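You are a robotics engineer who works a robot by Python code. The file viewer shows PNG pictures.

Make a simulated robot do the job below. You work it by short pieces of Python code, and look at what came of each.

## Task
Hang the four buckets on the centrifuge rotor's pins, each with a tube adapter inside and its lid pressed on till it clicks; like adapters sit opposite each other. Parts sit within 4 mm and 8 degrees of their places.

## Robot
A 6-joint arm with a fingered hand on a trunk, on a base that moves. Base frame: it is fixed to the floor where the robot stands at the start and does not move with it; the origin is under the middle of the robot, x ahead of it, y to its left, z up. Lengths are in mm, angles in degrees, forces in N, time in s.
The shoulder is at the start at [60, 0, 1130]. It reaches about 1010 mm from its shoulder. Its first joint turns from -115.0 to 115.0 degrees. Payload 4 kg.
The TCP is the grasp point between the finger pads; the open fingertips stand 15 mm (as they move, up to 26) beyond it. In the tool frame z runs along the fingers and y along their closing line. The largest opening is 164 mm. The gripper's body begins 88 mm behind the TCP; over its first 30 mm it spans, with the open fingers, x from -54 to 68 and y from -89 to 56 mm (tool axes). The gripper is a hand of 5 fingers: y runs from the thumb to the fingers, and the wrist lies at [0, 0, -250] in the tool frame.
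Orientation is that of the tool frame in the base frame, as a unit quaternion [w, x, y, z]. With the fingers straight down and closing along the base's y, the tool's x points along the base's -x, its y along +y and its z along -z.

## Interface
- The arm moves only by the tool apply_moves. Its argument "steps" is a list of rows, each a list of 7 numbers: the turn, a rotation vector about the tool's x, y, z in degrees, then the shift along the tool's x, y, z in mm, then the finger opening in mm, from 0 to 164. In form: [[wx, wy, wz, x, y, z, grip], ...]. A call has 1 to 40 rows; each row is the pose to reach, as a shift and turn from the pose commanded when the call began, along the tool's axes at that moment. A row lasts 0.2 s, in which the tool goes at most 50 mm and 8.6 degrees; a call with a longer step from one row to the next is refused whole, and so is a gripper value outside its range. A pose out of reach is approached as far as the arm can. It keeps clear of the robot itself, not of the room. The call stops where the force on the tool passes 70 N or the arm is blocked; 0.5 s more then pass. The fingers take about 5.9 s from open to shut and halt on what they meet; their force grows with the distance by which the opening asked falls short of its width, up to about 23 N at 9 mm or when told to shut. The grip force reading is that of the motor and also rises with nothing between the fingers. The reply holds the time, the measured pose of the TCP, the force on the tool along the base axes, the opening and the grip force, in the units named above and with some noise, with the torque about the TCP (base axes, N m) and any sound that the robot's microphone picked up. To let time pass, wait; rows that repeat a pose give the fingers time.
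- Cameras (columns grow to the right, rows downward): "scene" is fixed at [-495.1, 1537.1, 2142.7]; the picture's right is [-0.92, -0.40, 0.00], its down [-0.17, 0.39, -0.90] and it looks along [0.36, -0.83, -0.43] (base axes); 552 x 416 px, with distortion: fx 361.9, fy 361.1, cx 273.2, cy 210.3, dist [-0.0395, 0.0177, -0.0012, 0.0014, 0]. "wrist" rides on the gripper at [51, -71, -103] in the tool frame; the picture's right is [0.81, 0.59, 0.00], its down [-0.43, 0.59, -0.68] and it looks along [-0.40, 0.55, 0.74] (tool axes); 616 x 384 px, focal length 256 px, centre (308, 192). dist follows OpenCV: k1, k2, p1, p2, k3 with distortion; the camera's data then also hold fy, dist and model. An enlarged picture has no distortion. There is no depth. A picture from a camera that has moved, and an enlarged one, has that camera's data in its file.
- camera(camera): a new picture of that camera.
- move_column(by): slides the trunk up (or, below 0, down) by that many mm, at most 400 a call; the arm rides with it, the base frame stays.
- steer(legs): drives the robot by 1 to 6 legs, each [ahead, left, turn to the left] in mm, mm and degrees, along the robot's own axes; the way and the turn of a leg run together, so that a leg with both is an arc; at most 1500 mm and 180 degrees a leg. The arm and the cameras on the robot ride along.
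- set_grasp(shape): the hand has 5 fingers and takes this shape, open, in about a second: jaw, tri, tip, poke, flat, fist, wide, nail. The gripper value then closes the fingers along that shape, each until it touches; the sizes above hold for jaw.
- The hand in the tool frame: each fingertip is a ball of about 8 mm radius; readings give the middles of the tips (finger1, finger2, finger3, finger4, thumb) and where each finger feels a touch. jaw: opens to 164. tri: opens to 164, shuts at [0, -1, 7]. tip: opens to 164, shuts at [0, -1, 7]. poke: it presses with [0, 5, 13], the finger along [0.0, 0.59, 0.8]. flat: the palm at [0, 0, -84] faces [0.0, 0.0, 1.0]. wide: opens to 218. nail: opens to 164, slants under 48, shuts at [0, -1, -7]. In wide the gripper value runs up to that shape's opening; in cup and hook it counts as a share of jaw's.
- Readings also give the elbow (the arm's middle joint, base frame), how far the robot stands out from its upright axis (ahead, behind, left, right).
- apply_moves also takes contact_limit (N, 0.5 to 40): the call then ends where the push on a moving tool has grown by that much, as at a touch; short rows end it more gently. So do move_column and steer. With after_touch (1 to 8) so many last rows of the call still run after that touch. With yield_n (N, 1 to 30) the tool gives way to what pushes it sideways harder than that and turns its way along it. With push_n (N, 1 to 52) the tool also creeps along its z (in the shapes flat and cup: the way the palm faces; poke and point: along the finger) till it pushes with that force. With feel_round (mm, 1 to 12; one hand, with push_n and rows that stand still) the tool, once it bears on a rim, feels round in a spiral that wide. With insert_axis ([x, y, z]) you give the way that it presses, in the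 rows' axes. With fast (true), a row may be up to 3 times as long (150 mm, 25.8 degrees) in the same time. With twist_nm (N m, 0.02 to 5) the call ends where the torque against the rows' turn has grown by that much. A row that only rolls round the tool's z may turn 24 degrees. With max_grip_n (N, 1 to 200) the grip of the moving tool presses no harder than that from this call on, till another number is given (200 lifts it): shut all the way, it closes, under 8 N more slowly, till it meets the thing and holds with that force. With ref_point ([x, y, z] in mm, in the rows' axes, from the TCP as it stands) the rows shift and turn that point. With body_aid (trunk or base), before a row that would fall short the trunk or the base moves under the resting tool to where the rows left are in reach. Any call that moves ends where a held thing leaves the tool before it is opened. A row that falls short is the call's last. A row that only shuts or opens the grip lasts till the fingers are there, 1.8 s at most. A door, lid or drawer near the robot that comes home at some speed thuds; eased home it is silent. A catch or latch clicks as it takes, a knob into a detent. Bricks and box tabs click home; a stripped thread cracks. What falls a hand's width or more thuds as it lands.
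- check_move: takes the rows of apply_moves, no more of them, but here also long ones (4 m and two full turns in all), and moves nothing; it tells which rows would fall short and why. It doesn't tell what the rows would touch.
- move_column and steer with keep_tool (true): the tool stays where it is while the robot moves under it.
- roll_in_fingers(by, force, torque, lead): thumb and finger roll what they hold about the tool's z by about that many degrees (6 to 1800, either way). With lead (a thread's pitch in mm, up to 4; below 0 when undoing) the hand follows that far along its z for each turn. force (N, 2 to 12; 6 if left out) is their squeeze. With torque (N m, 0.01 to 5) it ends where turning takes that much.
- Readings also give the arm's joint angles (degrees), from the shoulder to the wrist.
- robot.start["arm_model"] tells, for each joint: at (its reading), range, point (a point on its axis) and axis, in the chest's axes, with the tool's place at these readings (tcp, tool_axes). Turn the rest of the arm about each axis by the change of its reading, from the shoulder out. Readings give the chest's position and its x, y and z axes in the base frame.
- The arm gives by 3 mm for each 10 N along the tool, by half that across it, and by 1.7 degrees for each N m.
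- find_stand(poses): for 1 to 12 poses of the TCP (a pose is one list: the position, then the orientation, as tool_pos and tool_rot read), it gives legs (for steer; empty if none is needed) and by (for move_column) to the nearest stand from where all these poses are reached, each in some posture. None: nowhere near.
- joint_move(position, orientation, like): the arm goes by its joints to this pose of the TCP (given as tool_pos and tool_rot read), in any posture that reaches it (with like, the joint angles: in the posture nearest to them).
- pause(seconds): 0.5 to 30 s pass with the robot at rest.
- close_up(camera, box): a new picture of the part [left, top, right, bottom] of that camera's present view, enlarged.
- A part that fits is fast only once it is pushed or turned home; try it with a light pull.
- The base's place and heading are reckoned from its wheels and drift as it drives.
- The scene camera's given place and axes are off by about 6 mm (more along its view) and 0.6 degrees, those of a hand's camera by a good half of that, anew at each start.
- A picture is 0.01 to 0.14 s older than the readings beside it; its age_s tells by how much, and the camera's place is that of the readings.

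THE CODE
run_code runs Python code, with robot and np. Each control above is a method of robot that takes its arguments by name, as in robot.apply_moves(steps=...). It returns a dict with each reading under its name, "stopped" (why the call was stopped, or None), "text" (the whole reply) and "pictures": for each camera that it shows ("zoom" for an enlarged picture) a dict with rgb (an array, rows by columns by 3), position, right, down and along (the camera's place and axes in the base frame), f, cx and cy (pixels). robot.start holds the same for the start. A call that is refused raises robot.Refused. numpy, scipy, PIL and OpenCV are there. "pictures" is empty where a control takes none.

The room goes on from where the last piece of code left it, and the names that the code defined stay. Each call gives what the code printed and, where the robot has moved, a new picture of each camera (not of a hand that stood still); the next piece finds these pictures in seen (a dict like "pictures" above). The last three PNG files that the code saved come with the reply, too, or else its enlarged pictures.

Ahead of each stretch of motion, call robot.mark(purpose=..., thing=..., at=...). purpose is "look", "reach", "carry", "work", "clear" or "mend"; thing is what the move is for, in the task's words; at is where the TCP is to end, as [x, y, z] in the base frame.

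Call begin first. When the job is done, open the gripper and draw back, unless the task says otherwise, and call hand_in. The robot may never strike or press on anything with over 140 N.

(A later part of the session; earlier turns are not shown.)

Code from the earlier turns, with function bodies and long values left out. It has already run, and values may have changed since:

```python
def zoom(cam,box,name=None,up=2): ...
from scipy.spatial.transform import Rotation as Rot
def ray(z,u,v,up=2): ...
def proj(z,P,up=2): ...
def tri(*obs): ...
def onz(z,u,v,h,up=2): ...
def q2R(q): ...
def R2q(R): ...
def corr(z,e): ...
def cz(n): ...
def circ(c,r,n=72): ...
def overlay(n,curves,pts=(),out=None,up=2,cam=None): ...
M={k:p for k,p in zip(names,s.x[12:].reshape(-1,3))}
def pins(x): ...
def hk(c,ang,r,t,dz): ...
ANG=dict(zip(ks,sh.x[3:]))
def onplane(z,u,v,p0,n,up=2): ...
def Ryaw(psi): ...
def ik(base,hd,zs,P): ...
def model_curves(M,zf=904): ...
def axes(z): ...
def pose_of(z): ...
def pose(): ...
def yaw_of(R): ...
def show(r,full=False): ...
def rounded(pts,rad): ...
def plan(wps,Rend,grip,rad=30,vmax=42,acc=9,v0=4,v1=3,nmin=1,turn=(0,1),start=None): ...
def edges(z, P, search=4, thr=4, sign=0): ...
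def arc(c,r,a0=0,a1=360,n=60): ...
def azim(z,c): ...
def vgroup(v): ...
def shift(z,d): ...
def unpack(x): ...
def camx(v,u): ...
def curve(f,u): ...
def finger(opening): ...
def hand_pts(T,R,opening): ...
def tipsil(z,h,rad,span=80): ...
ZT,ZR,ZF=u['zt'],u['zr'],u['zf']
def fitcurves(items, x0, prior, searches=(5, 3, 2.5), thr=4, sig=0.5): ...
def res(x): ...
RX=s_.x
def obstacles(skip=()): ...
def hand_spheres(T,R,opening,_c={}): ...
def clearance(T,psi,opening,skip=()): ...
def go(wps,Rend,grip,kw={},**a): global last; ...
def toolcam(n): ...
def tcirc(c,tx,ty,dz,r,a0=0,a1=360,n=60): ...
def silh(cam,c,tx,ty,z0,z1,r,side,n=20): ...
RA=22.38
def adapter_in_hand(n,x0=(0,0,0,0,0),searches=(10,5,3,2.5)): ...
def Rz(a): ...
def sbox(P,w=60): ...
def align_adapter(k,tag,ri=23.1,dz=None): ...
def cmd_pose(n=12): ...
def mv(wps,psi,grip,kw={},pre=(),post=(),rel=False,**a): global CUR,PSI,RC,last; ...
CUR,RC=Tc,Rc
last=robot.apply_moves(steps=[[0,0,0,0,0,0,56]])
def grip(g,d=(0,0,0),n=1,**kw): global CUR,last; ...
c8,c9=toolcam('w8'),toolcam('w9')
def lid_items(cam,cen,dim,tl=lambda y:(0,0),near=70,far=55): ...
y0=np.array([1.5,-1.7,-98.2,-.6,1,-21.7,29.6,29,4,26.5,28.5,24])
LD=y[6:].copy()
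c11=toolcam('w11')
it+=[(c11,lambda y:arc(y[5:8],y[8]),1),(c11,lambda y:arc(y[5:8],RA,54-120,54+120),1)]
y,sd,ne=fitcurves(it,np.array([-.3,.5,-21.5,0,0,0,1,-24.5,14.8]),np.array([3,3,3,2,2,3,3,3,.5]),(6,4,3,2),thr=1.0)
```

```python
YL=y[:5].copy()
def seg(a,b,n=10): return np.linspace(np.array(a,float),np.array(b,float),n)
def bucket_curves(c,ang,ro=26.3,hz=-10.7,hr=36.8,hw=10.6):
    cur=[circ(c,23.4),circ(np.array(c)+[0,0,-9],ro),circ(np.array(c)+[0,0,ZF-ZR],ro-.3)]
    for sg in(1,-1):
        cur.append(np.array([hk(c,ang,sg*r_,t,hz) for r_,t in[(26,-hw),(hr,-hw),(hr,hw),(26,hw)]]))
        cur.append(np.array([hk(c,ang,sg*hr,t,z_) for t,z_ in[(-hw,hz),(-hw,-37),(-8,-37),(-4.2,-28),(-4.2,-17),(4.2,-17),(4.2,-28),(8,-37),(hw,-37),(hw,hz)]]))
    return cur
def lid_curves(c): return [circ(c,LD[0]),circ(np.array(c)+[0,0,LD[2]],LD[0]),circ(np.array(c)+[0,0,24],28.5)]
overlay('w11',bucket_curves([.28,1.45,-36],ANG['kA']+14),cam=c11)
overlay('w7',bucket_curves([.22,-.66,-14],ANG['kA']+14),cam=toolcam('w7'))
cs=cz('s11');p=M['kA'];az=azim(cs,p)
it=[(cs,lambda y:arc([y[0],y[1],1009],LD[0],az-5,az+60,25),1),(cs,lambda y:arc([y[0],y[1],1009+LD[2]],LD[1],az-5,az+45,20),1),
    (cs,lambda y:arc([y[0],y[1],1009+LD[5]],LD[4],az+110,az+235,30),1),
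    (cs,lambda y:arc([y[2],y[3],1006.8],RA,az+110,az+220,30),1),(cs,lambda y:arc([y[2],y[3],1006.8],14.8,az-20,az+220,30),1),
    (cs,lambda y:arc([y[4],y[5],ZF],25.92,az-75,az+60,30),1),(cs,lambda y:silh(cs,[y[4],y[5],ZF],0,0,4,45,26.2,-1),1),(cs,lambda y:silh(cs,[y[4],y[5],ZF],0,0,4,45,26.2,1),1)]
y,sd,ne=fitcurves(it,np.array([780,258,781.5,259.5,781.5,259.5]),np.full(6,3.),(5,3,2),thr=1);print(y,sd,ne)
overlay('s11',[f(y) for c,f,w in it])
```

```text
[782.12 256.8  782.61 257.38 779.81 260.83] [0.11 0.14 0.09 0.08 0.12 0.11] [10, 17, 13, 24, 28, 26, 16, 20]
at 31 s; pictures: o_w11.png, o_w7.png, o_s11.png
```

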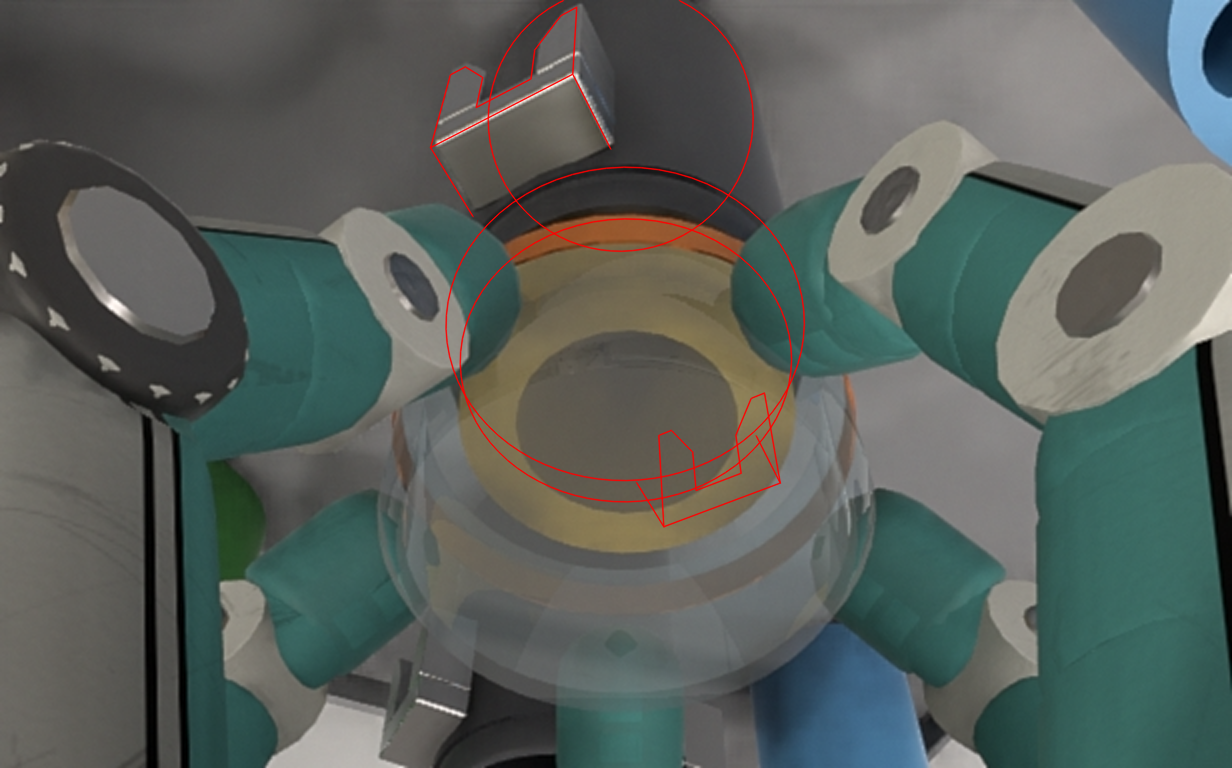

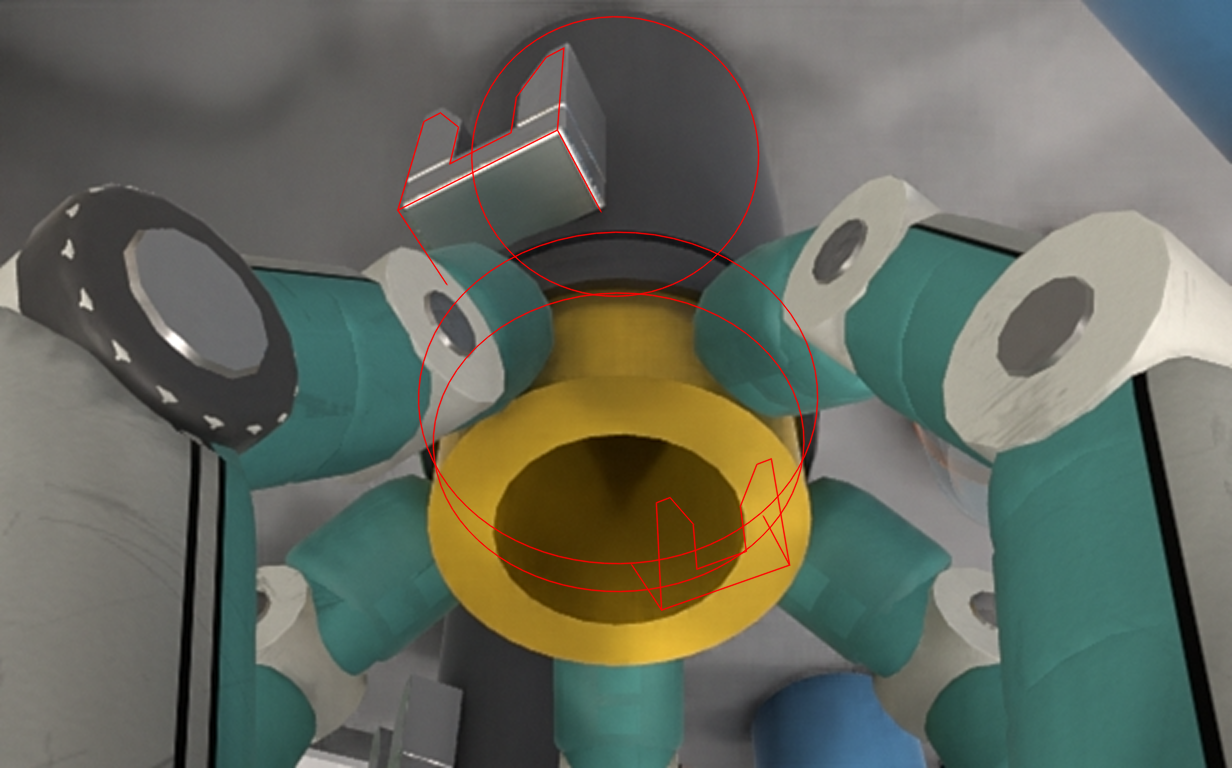

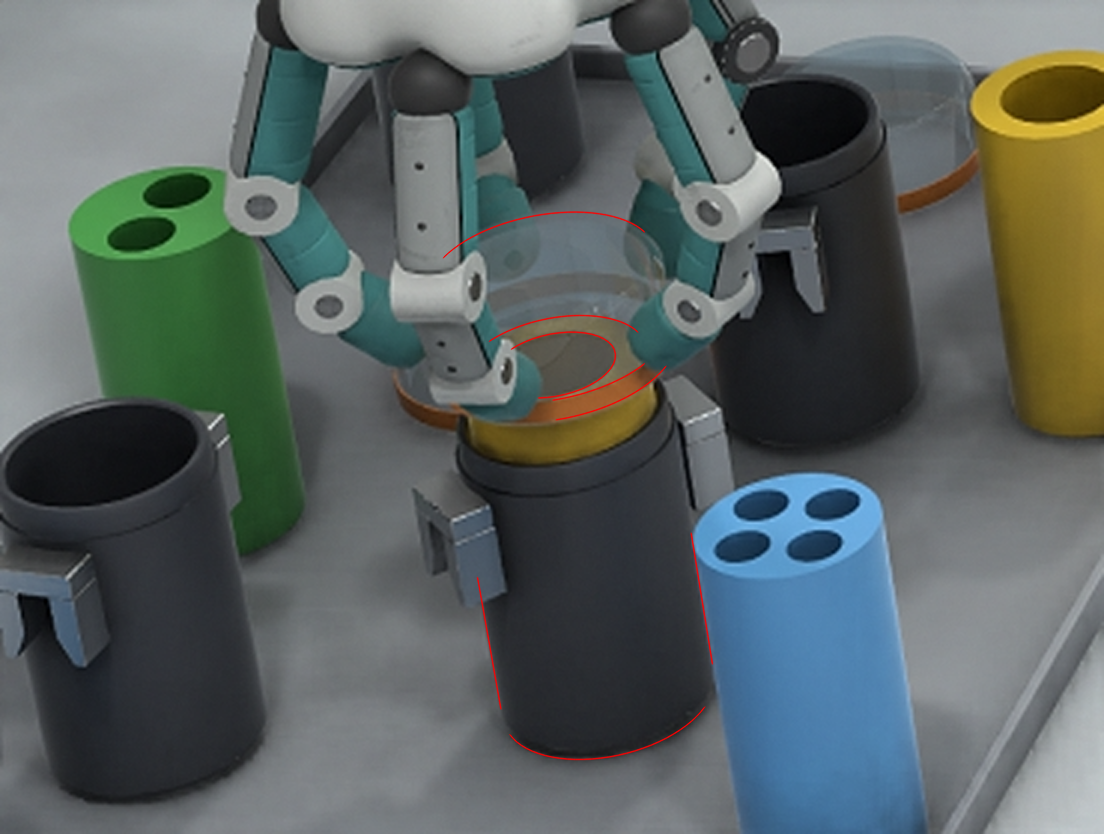

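```python
robot.mark(purpose='work',thing='lid',at=[782,260,1006])
mv([[.8,1.3,-6],[.8,1.3,-26]],None,30,kw=dict(contact_limit=7),rel=True,rad=3,vmax=3,acc=.6,v0=2,v1=1)
zoom('wrist',[208,65,408,235],'w12');zoom('scene',sbox(M['kA'],50),'s12')
def lid_fit(n,ad0,yl=None,hole=14.8):
    c=toolcam(n);yl=YL if yl is None else yl
    it=lid_items(c,lambda y:y[:3],lambda y:LD,lambda y:y[3:5],near=26)
    it+=[(c,lambda y:arc(y[5:8],RA,54-150,54+150),1)]
    if hole: it+=[(c,lambda y:arc(y[5:8],hole),1)]
    y,sd,ne=fitcurves(it,np.r_[yl,ad0],np.array([3,3,3,2,2,3,3,3]),(9,6,4,3,2),thr=1.0);print('lid',y[:5],'adapter',y[5:],ne)
    overlay(n,[f(y) for c_,f,w in it],cam=c);return y
y=lid_fit('w12',[-.4,0,1006.8-pose()[0][2]])
```

```text
11 rows
clock: 34.2
tool_pos: [782.3, 259.4, 1008.2]
wrist_force: [0.1, -1.4, 0.6]
moment: [0.0, 0.05, 0.03]
opening: 53.4
grip_force: 23.2
fingertips: [[32.0, -11.0, 5.8], [20.6, 27.9, 6.1], [-19.7, 27.1, 5.9], [-31.6, -9.2, 6.1], [0.1, -32.5, 6.5]]
touch: [[28.1, -9.1, 5.7], [17.8, 23.9, 5.7], [-16.1, 24.8, 6.2], [-27.4, -8.1, 5.8], [-0.2, -27.7, 5.4]]
joint angles: [2.8, 40.0, 0.0, 106.2, -0.2, 33.7, -61.2]
joints allow a turn about the tool's z of: [230.0, -110.0]
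heard: snap
stopped in row 11: the force on the tool changed by as much as was asked; the commanded pose now lies on the row's line, as far along as the tool got
=> T [ 781.54  259.72 1009.38] yaw -13.96 tilt [-0.01 -0.11] stopped stopped in row 11: the force on the tool changed by as much as was asked; the commanded pose now lies on the row's line, as far along as the tool got
cmd [ 782.33  261.2  1009.01] yaw -14.01 tilt [0.01 0.01] 12 rms 0.35
lid [ -0.54  -0.26 -20.88  -0.45  -0.09] adapter [-0.17  0.22 -1.08] [30, 25, 3, 13, 29, 58, 60]
at 34 s; pictures: scene, wrist, w12.png, s12.png, o_w12.png
```

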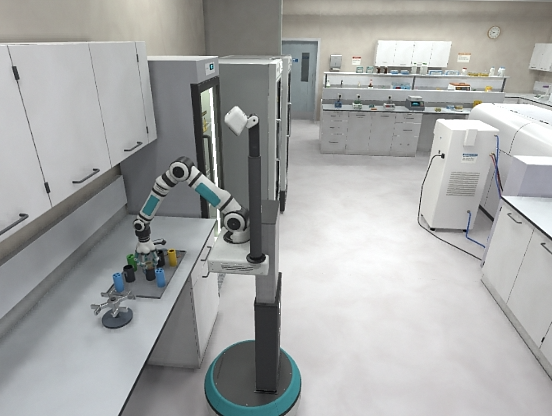

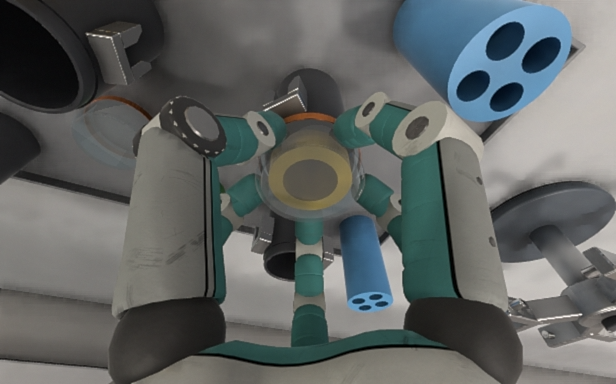

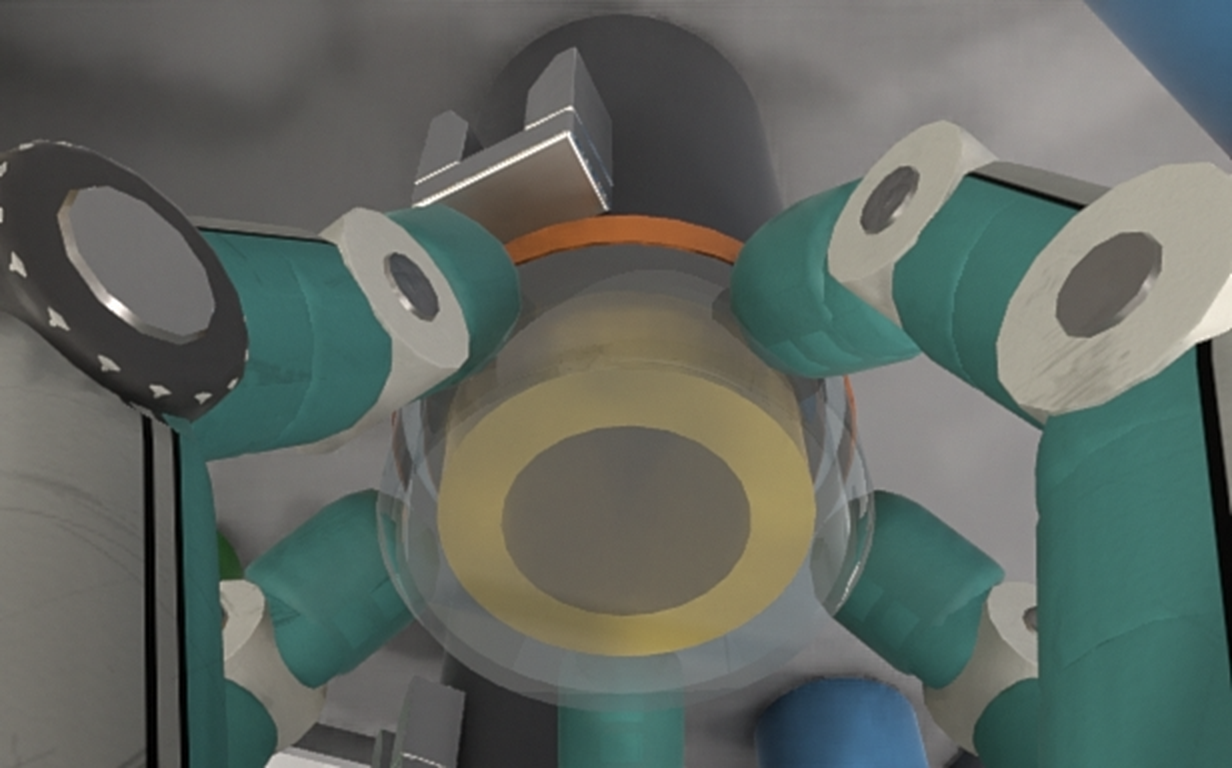

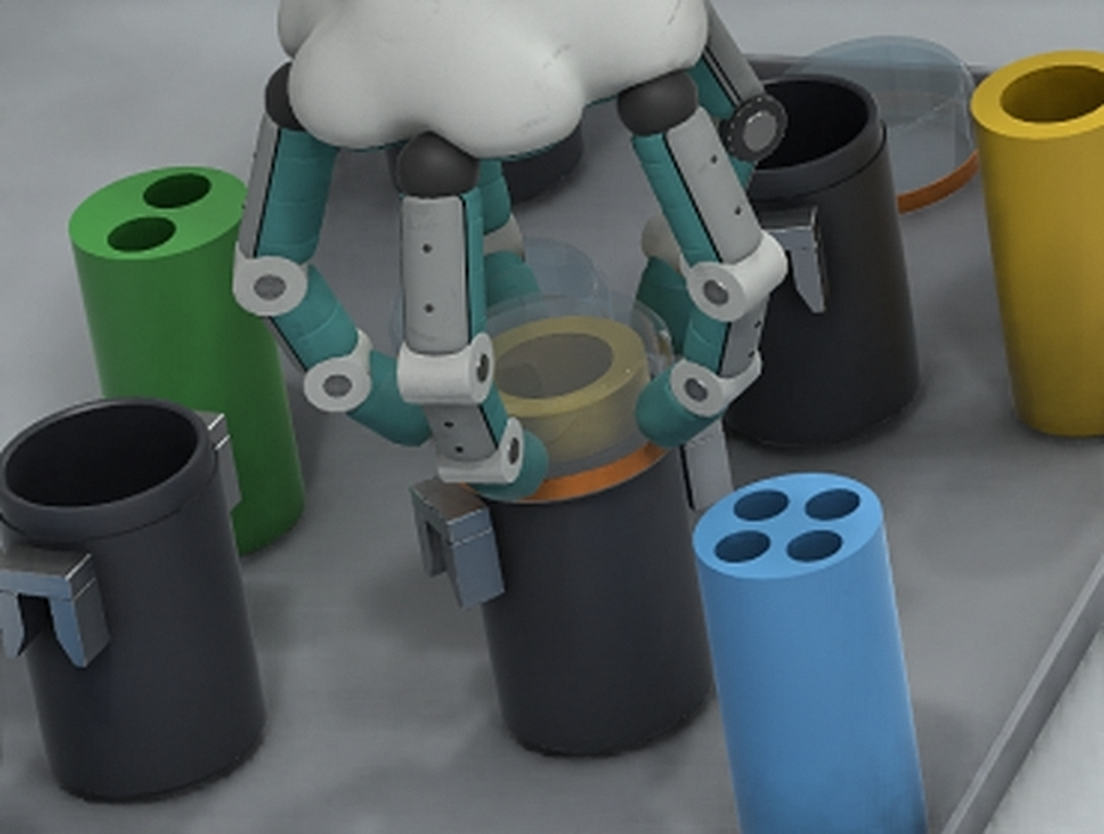

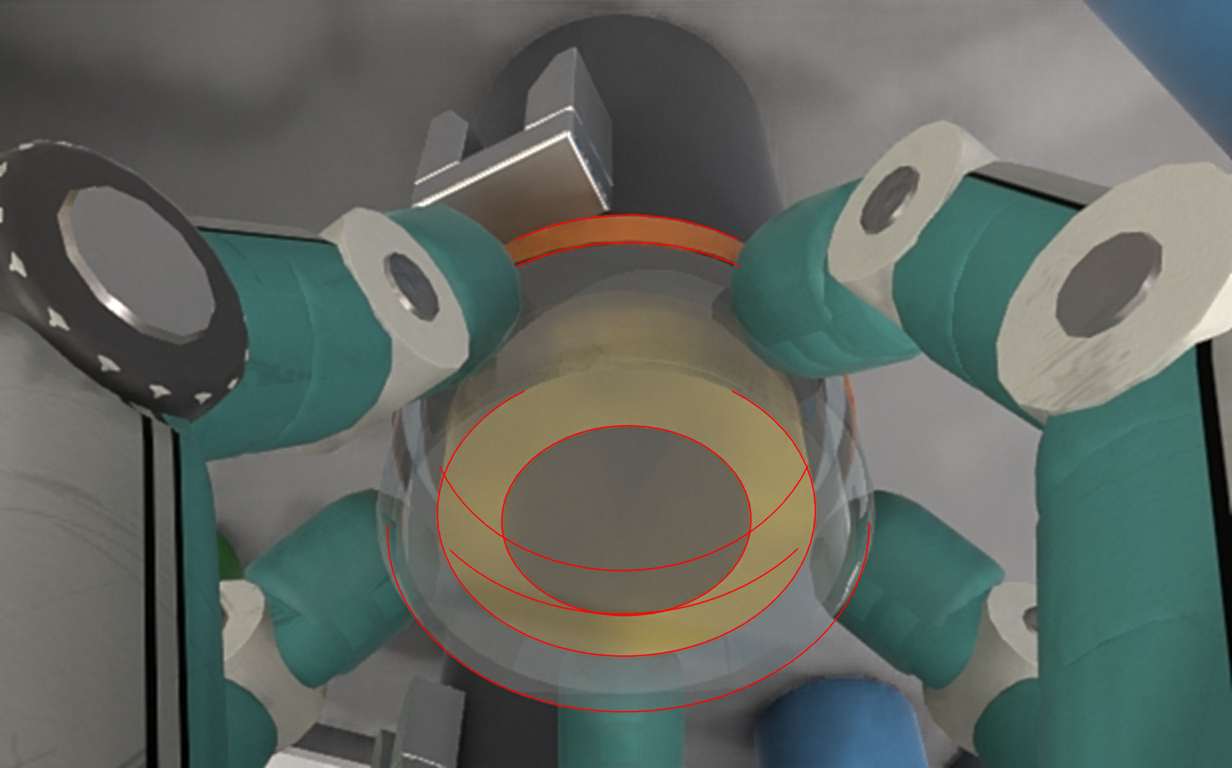

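```python
mv([[0,0,8]],None,30,rel=True,vmax=3,acc=1,v0=1.5,v1=1.5,post=[30,30,30])
zoom('wrist',[208,65,408,235],'w13');zoom('scene',sbox(M['kA'],50),'s13')
y=lid_fit('w13',y[5:],y[:5])
```

```text
7 rows
clock: 35.6
tool_pos: [782.3, 260.3, 1016.3]
wrist_force: [-0.2, -0.9, -2.6]
mean force: [-0.19, 0.26, -3.08]
moment: [-0.01, -0.05, -0.01]
opening: 53.4
grip_force: 23.1
fingertips: [[32.5, -10.5, 6.1], [20.6, 27.9, 6.1], [-19.7, 27.1, 5.9], [-31.6, -9.2, 6.1], [0.1, -32.5, 6.5]]
touch: [[27.9, -8.9, 5.2], [16.8, 23.7, 6.5], [-16.0, 23.7, 6.4], [-27.2, -8.2, 5.6], [-0.2, -27.8, 6.5]]
joint angles: [2.8, 39.1, 0.0, 106.4, -0.2, 34.3, -61.2]
joints allow a turn about the tool's z of: [230.0, -110.0]
=> T [ 781.27  258.97 1014.54] yaw -13.98 tilt [ 0.05 -0.12] stopped None
lid [ -0.27  -0.31 -21.03  -1.45   0.27] adapter [-0.19  0.21 -1.16] [30, 29, 0, 11, 33, 58, 60]
at 36 s; pictures: scene, wrist, w13.png, s13.png, o_w13.png
```

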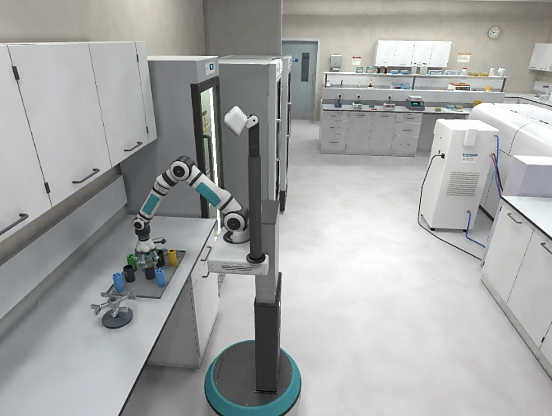

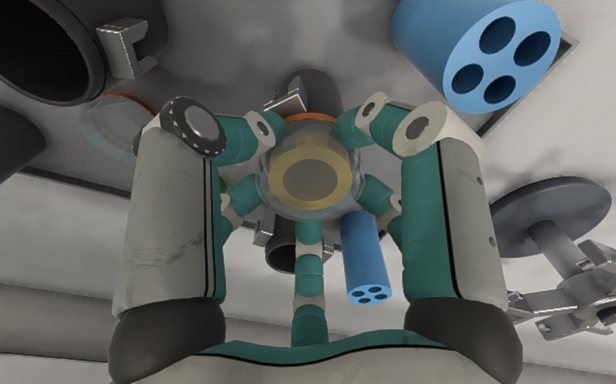

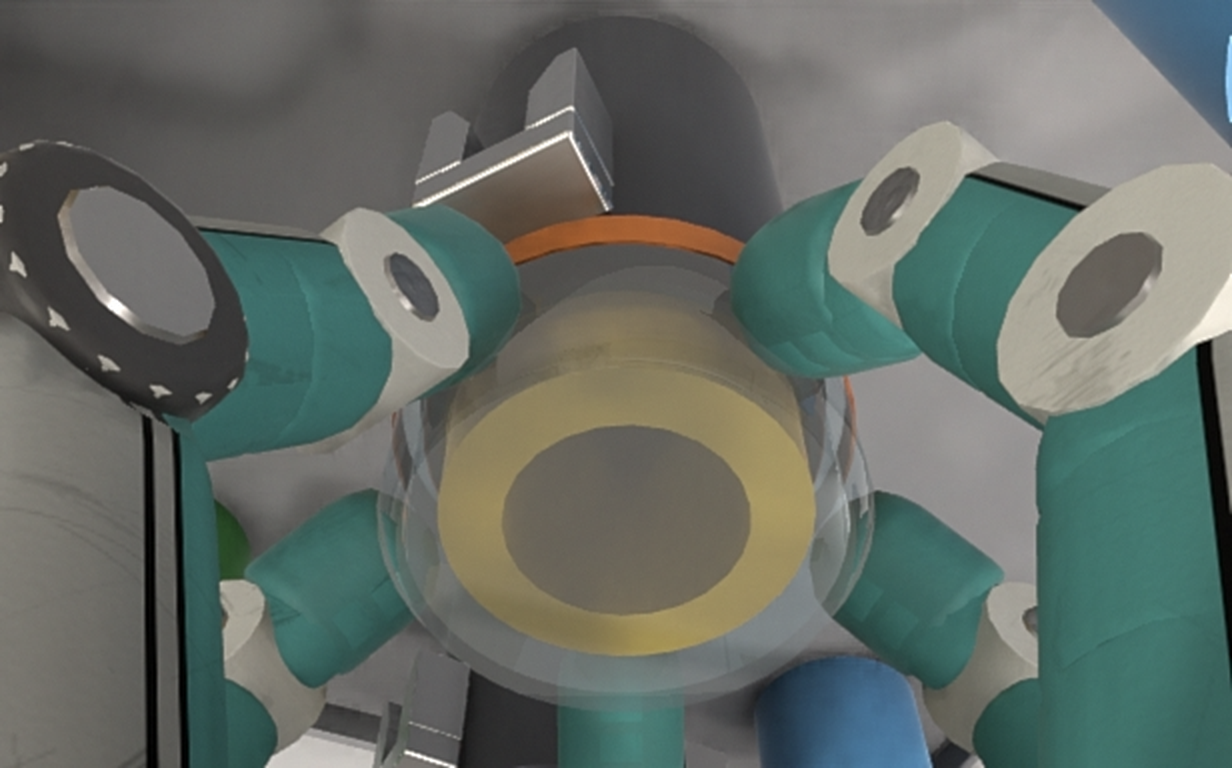

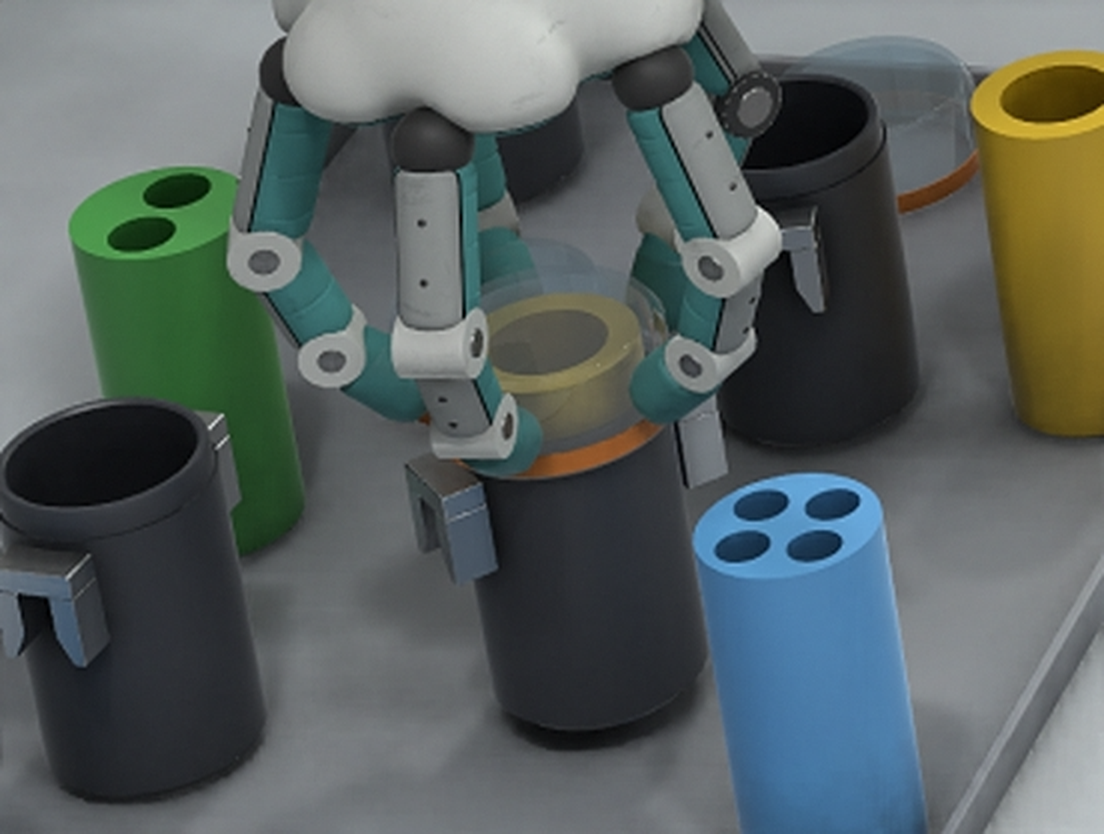

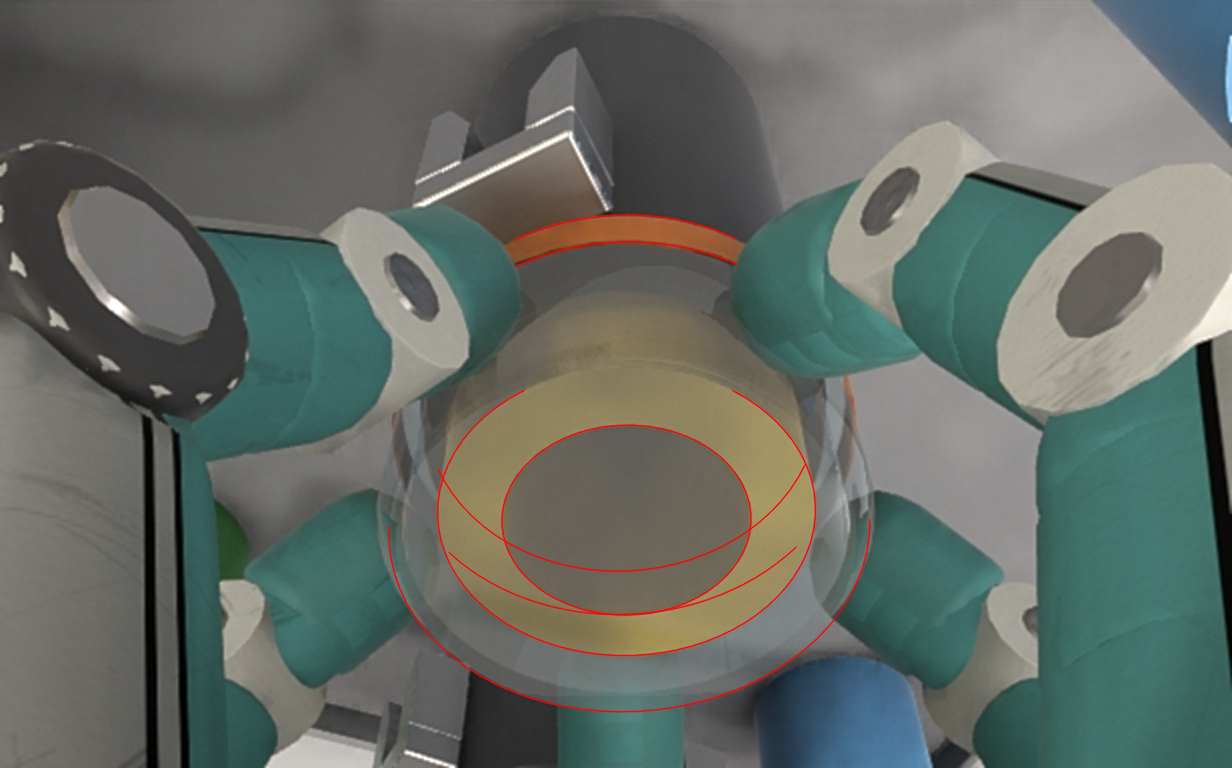

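```python
def slot(k,rx=None):
    rx=RX if rx is None else rx;P=pins(rx);return (P[2*k]+P[2*k+1])/2,rx[3]+90*k+90
S,ax=slot(0);print(S,ax)
psi=ax-80.8
robot.mark(purpose='carry',thing='bucket',at=[float(S[0]),float(S[1]),1040])
mv([[CUR[0],CUR[1],1130],[S[0],S[1],1130],[S[0],S[1],1117]],psi,30,rad=[100,13],vmax=32,acc=6,v1=2,turn=(.15,.92))
M.pop('kA');M.pop('Y1');M.pop('L1')
zoom('wrist',[228,45,388,145],'w14');zoom('scene',sbox(S+[-10,30,25],70),'s14')
overlay('w14',[],pins(RX));overlay('s14',[],pins(RX))
```

```text
[ 740.86  507.88 1005.38] 16.739342798738022
16 rows
clock: 39.3
tool_pos: [741.0, 507.7, 1116.0]
wrist_force: [0.0, -1.1, -2.4]
moment: [0.02, 0.04, -0.02]
opening: 53.4
grip_force: 23.3
fingertips: [[32.5, -10.5, 6.1], [20.6, 27.9, 6.1], [-19.7, 27.1, 5.9], [-31.8, -9.9, 5.6], [0.1, -32.5, 6.5]]
touch: [[28.0, -8.8, 5.9], [17.4, 23.9, 5.9], [-15.8, 24.4, 6.1], [-27.0, -7.7, 6.7], [-0.1, -28.8, 5.9]]
joint angles: [-22.0, 37.8, 0.0, 89.9, -0.1, 52.4, 13.4]
joints allow a turn about the tool's z of: [160.0, -180.0]
=> T [ 740.59  506.05 1116.84] yaw -63.80 tilt [-0.07 -0.16] stopped None
at 39 s; pictures: scene, wrist, s14.png, o_w14.png, o_s14.png
```

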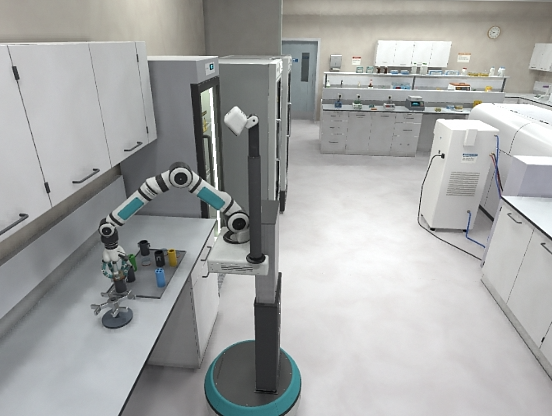

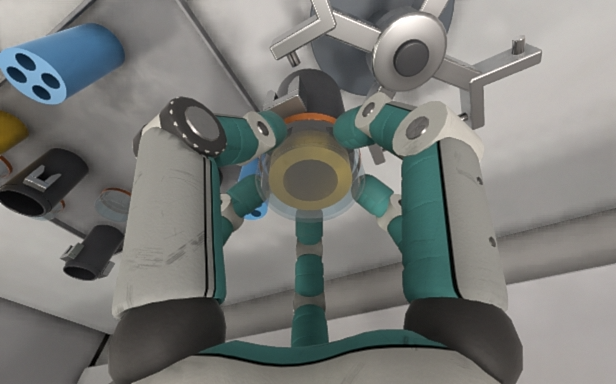

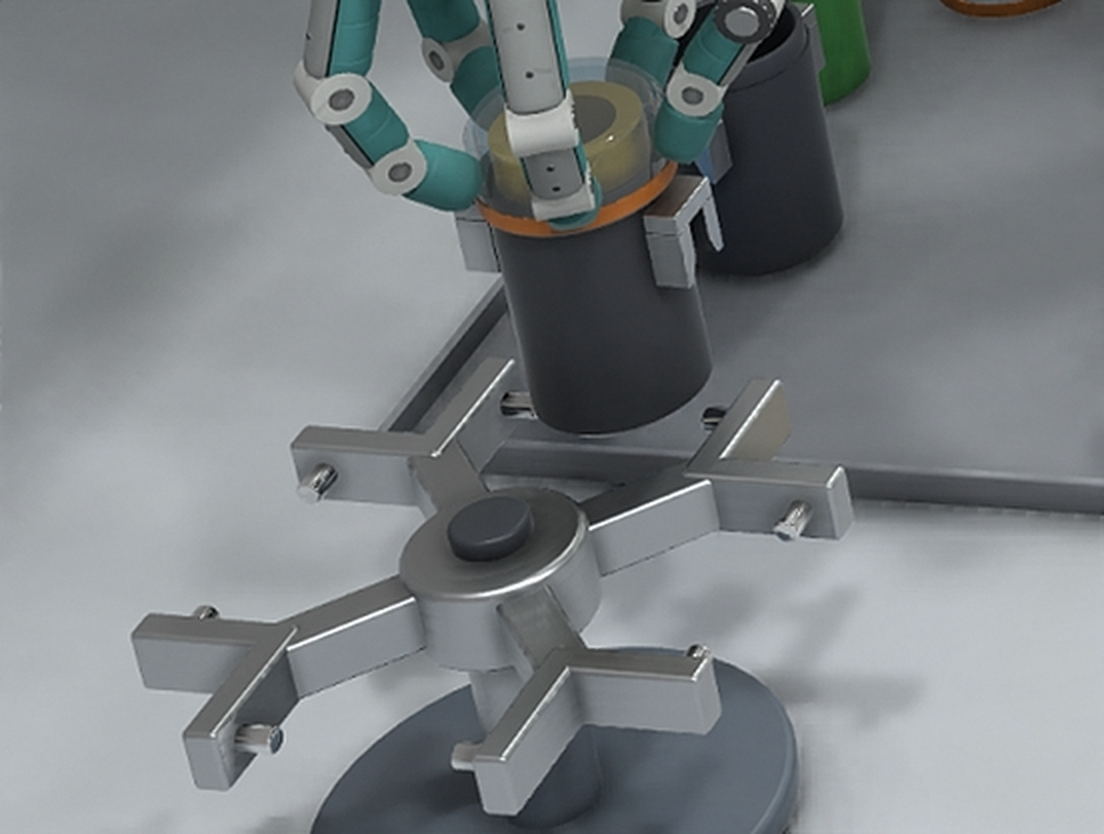

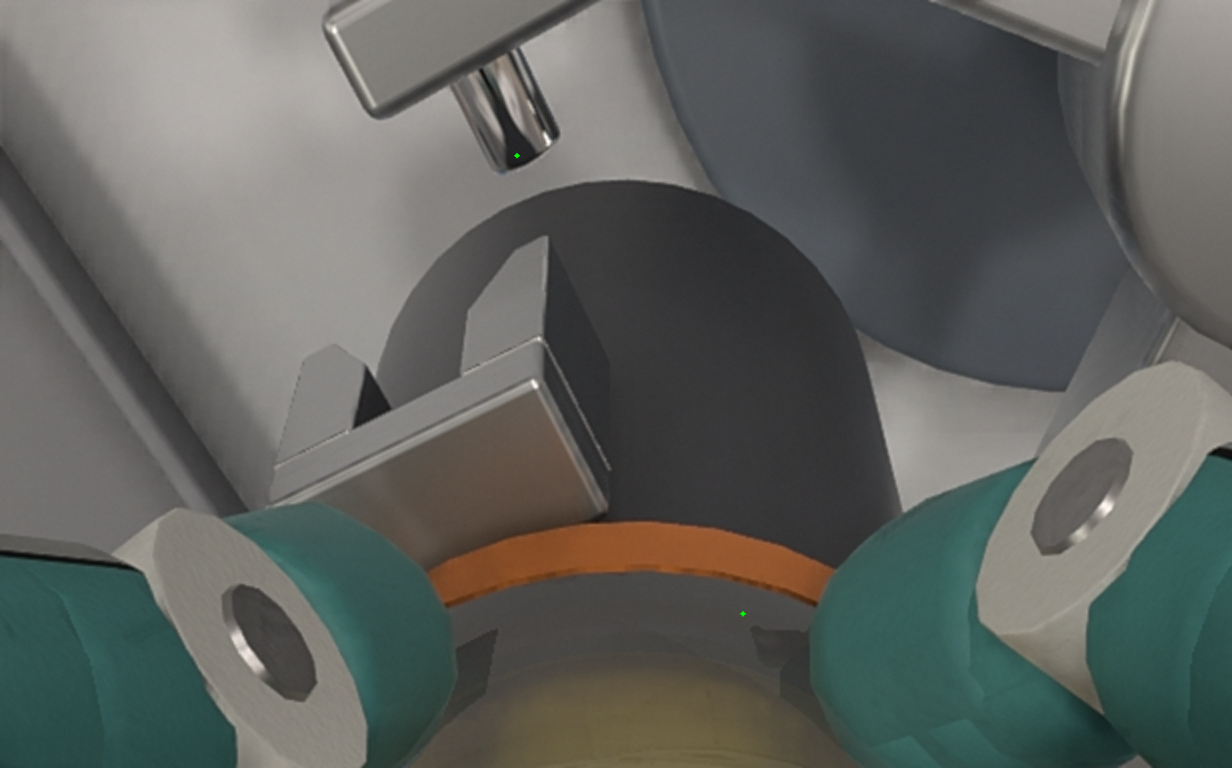

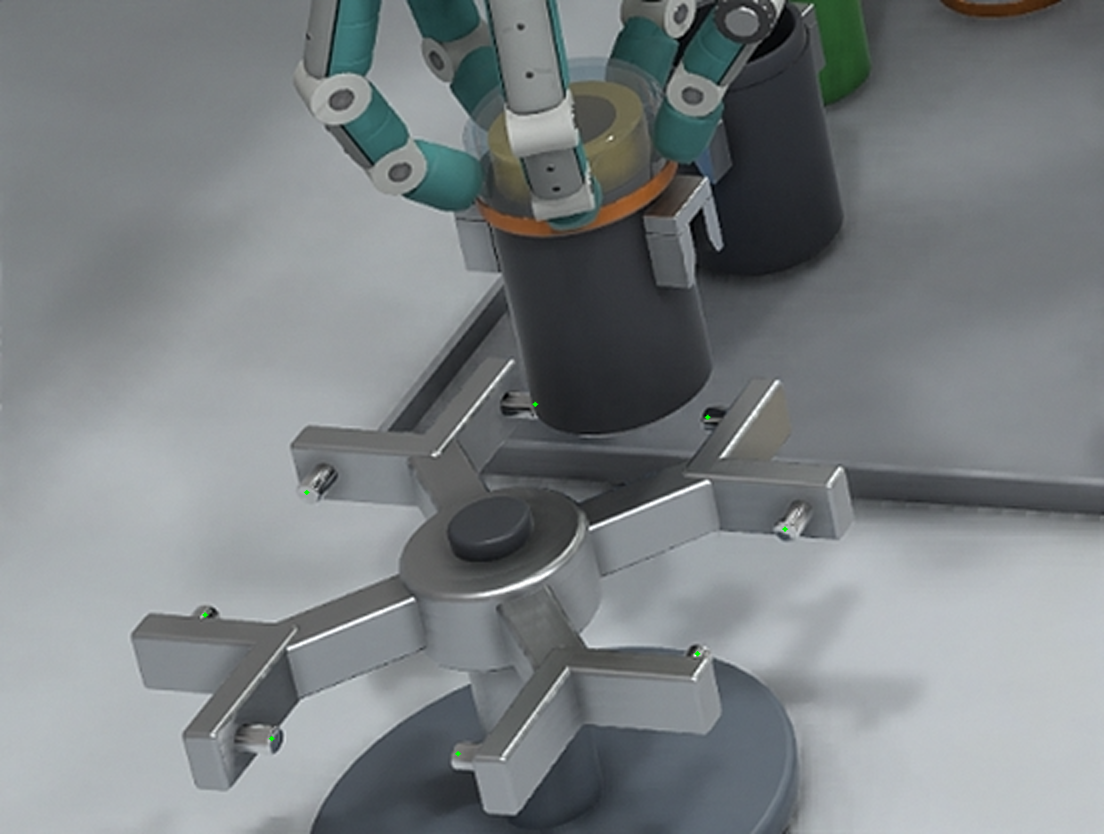

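```python
def bucket_items(cam,cen,ang,hooks=(1,-1),body=True,tl=lambda y:(0,0)):
    it=[]
    def tr(y,P):
        Q=Rot.from_rotvec([-tl(y)[1],tl(y)[0],0],degrees=True);return cen(y)+Q.apply(P)
    O=np.zeros(3)
    for sg in hooks:
        for a,b in [((36.8,-9,-10.7),(36.8,9,-10.7)),((36.8,10.6,-13),(36.8,10.6,-36)),((36.8,-10.6,-13),(36.8,-10.6,-36)),((28,10.6,-10.7),(36,10.6,-10.7)),((28,-10.6,-10.7),(36,-10.6,-10.7))]:
            it.append((cam,lambda y,a=a,b=b,sg=sg:tr(y,seg(hk(O,ang(y),sg*a[0],a[1],a[2]),hk(O,ang(y),sg*b[0],b[1],b[2]),8)),1))
    if body:
        it.append((cam,lambda y:tcirc(cen(y),*tl(y),ZF-ZR+1.5,26.2,azim(cam,cen(y))-70,azim(cam,cen(y))+70,30),1))
        for sd_ in(1,-1): it.append((cam,lambda y,sd_=sd_:silh(cam,cen(y),*tl(y),-82,-40,26.2,sd_,12),1))
    return it
def bucket_in_hand(n,y0):
    c=toolcam(n);sg=1 if np.cos(np.radians(y0[3]-234))>0 else -1
    it=bucket_items(c,lambda y:y[:3],lambda y:y[3],(sg,),tl=lambda y:y[4:6])
    it+=lid_items(c,lambda y:y[:3]+[0,0,-6.7],lambda y:LD,lambda y:y[4:6],near=26)[:2]
    y,sd,ne=fitcurves(it,np.array(y0,float),np.array([.5,.5,.3,5,1,1]),(8,5,3,2),thr=1.5);print('bucket in hand',y,sd)
    overlay(n,[f(y) for c_,f,w in it],cam=c);return y
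YB=bucket_in_hand('w14',[-.45,-.2,-14.3,80.8,0,0])
c=toolcam('w14');T,R=pose()
a=np.radians(YB[3]);e=np.array([np.cos(a),np.sin(a),0]);t=np.array([-e[1],e[0],0])
for px,z_ in [((529,152),1005.4),((499,169),1005.4),((559,133),1005.4),((382,112),1014.5),((590,0),1014.5)]:
    q=onz(c,*px,z_-T[2])-YB[:3];print(px,'along',round(q@e,2),'across',round(q@t,2))
cs=cz('s14')
it=bucket_items(cs,lambda y:y[:3],lambda y:y[3])
it+=[(cs,lambda y:arc(y[:3]+[0,0,-6.7],LD[0],azim(cs,y[:3])-60,azim(cs,y[:3])+40,30),1)]
y,sd,ne=fitcurves(it,np.array([S[0],S[1],T[2]-14.3,ax]),np.array([3,3,.05,3]),(6,4,3,2),thr=1.5);print(y,sd)
overlay('s14',[f(y) for c_,f,w in it],pins(RX))
print('scene: slot minus bucket, along/across',(Rz(-ax)@(S-y[:3]))[:2])
```

```text
bucket in hand [ -0.6   -0.25 -13.96  79.61   0.25   0.1 ] [0.05 0.06 0.17 0.06 0.03 0.03]
(529, 152) along -27.15 across 2.24
(499, 169) along -27.02 across -1.28
(559, 133) along -27.45 across 5.81
(382, 112) along -38.75 across -7.48
(590, 0) along -38.8 across 14.84
[ 738.    507.64 1102.53   16.5 ] [0.1  0.08 0.05 0.18]
scene: slot minus bucket, along/across [ 2.8  -0.59]
at 39 s; pictures: o_w14.png, o_s14.png
```

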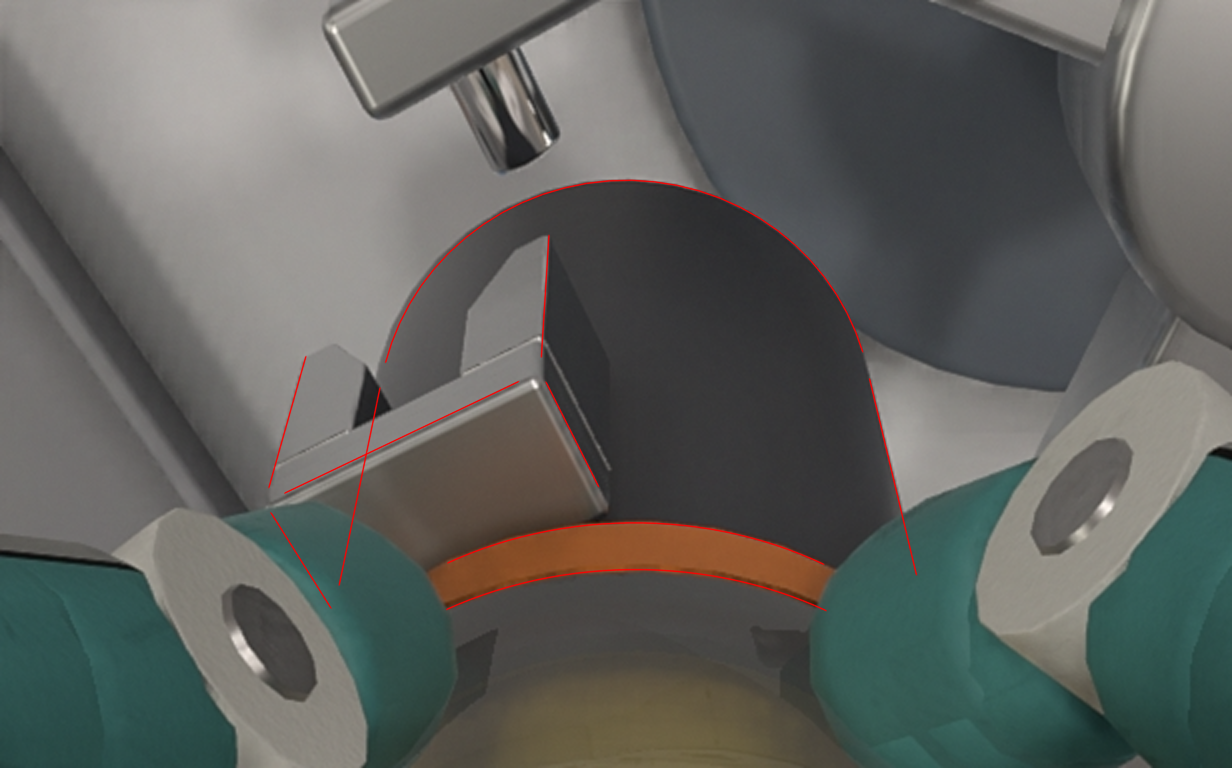

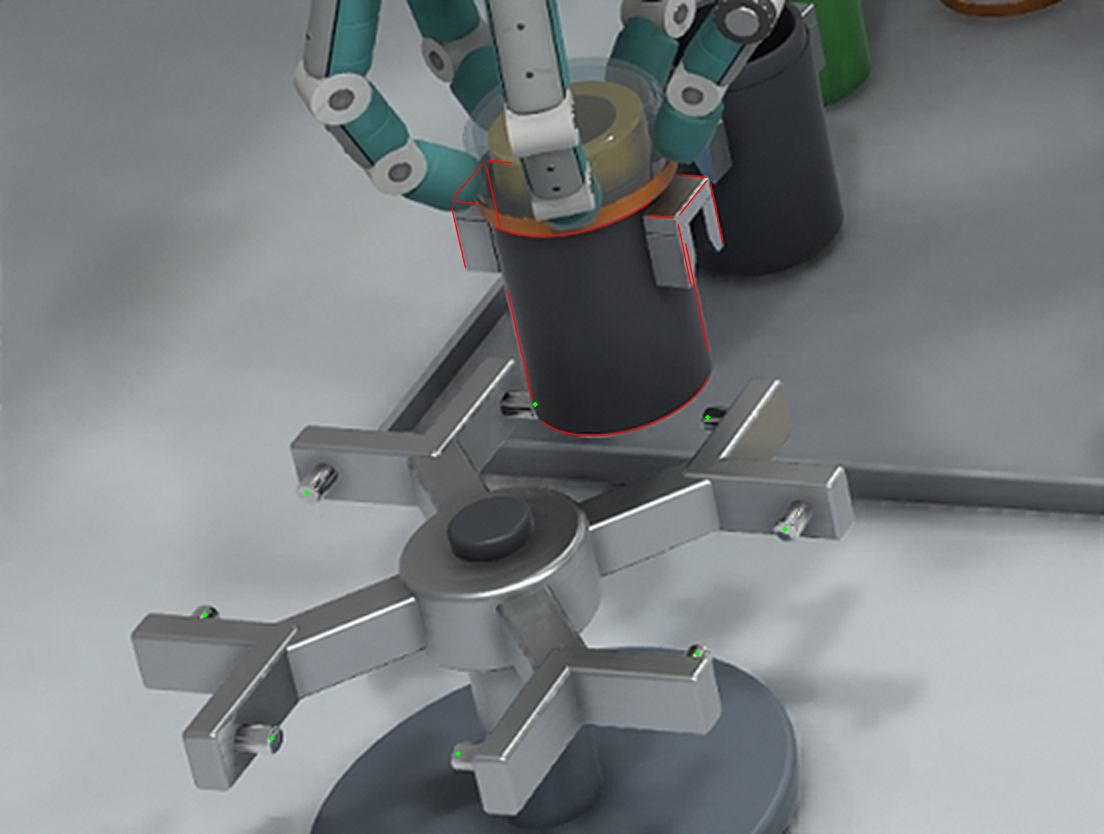

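```python
d=Rz(ax)@[1.5,1.7,0]
mv([d+[0,0,-3],d+[0,0,1039.3-CUR[2]]],None,30,kw=dict(contact_limit=4),rel=True,rad=1.5,vmax=5,acc=.7,v0=1.5,v1=.8)
zoom('wrist',[228,45,388,145],'w15');zoom('scene',sbox(S+[-10,30,0],60),'s15')
```

```text
20 rows
clock: 43.9
tool_pos: [741.7, 510.3, 1042.9]
wrist_force: [-2.1, 0.5, -1.3]
moment: [0.01, 0.03, 0.07]
opening: 53.4
grip_force: 23.1
fingertips: [[32.5, -10.5, 6.1], [20.6, 27.9, 6.1], [-18.6, 27.5, 5.7], [-31.8, -9.9, 5.6], [0.1, -32.5, 6.5]]
touch: [[27.5, -9.3, 5.9], [16.8, 23.7, 5.6], [-15.8, 23.9, 6.6], [-26.7, -7.5, 5.7], [-0.7, -27.7, 6.3]]
joint angles: [-22.1, 45.2, 0.0, 89.4, 0.0, 45.4, 13.4]
joints allow a turn about the tool's z of: [160.0, -180.0]
stopped in row 20: the force on the tool changed by as much as was asked; the commanded pose now lies on the row's line, as far along as the tool got
=> T [ 741.42  508.81 1040.97] yaw -63.76 tilt [-0.17 -0.1 ] stopped stopped in row 20: the force on the tool changed by as much as was asked; the commanded pose now lies on the row's line, as far along as the tool got
cmd [ 742.22  510.07 1042.28] yaw -64.04 tilt [-0.01 -0.02] 12 rms 0.35
at 44 s; pictures: scene, wrist, w15.png, s15.png
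```

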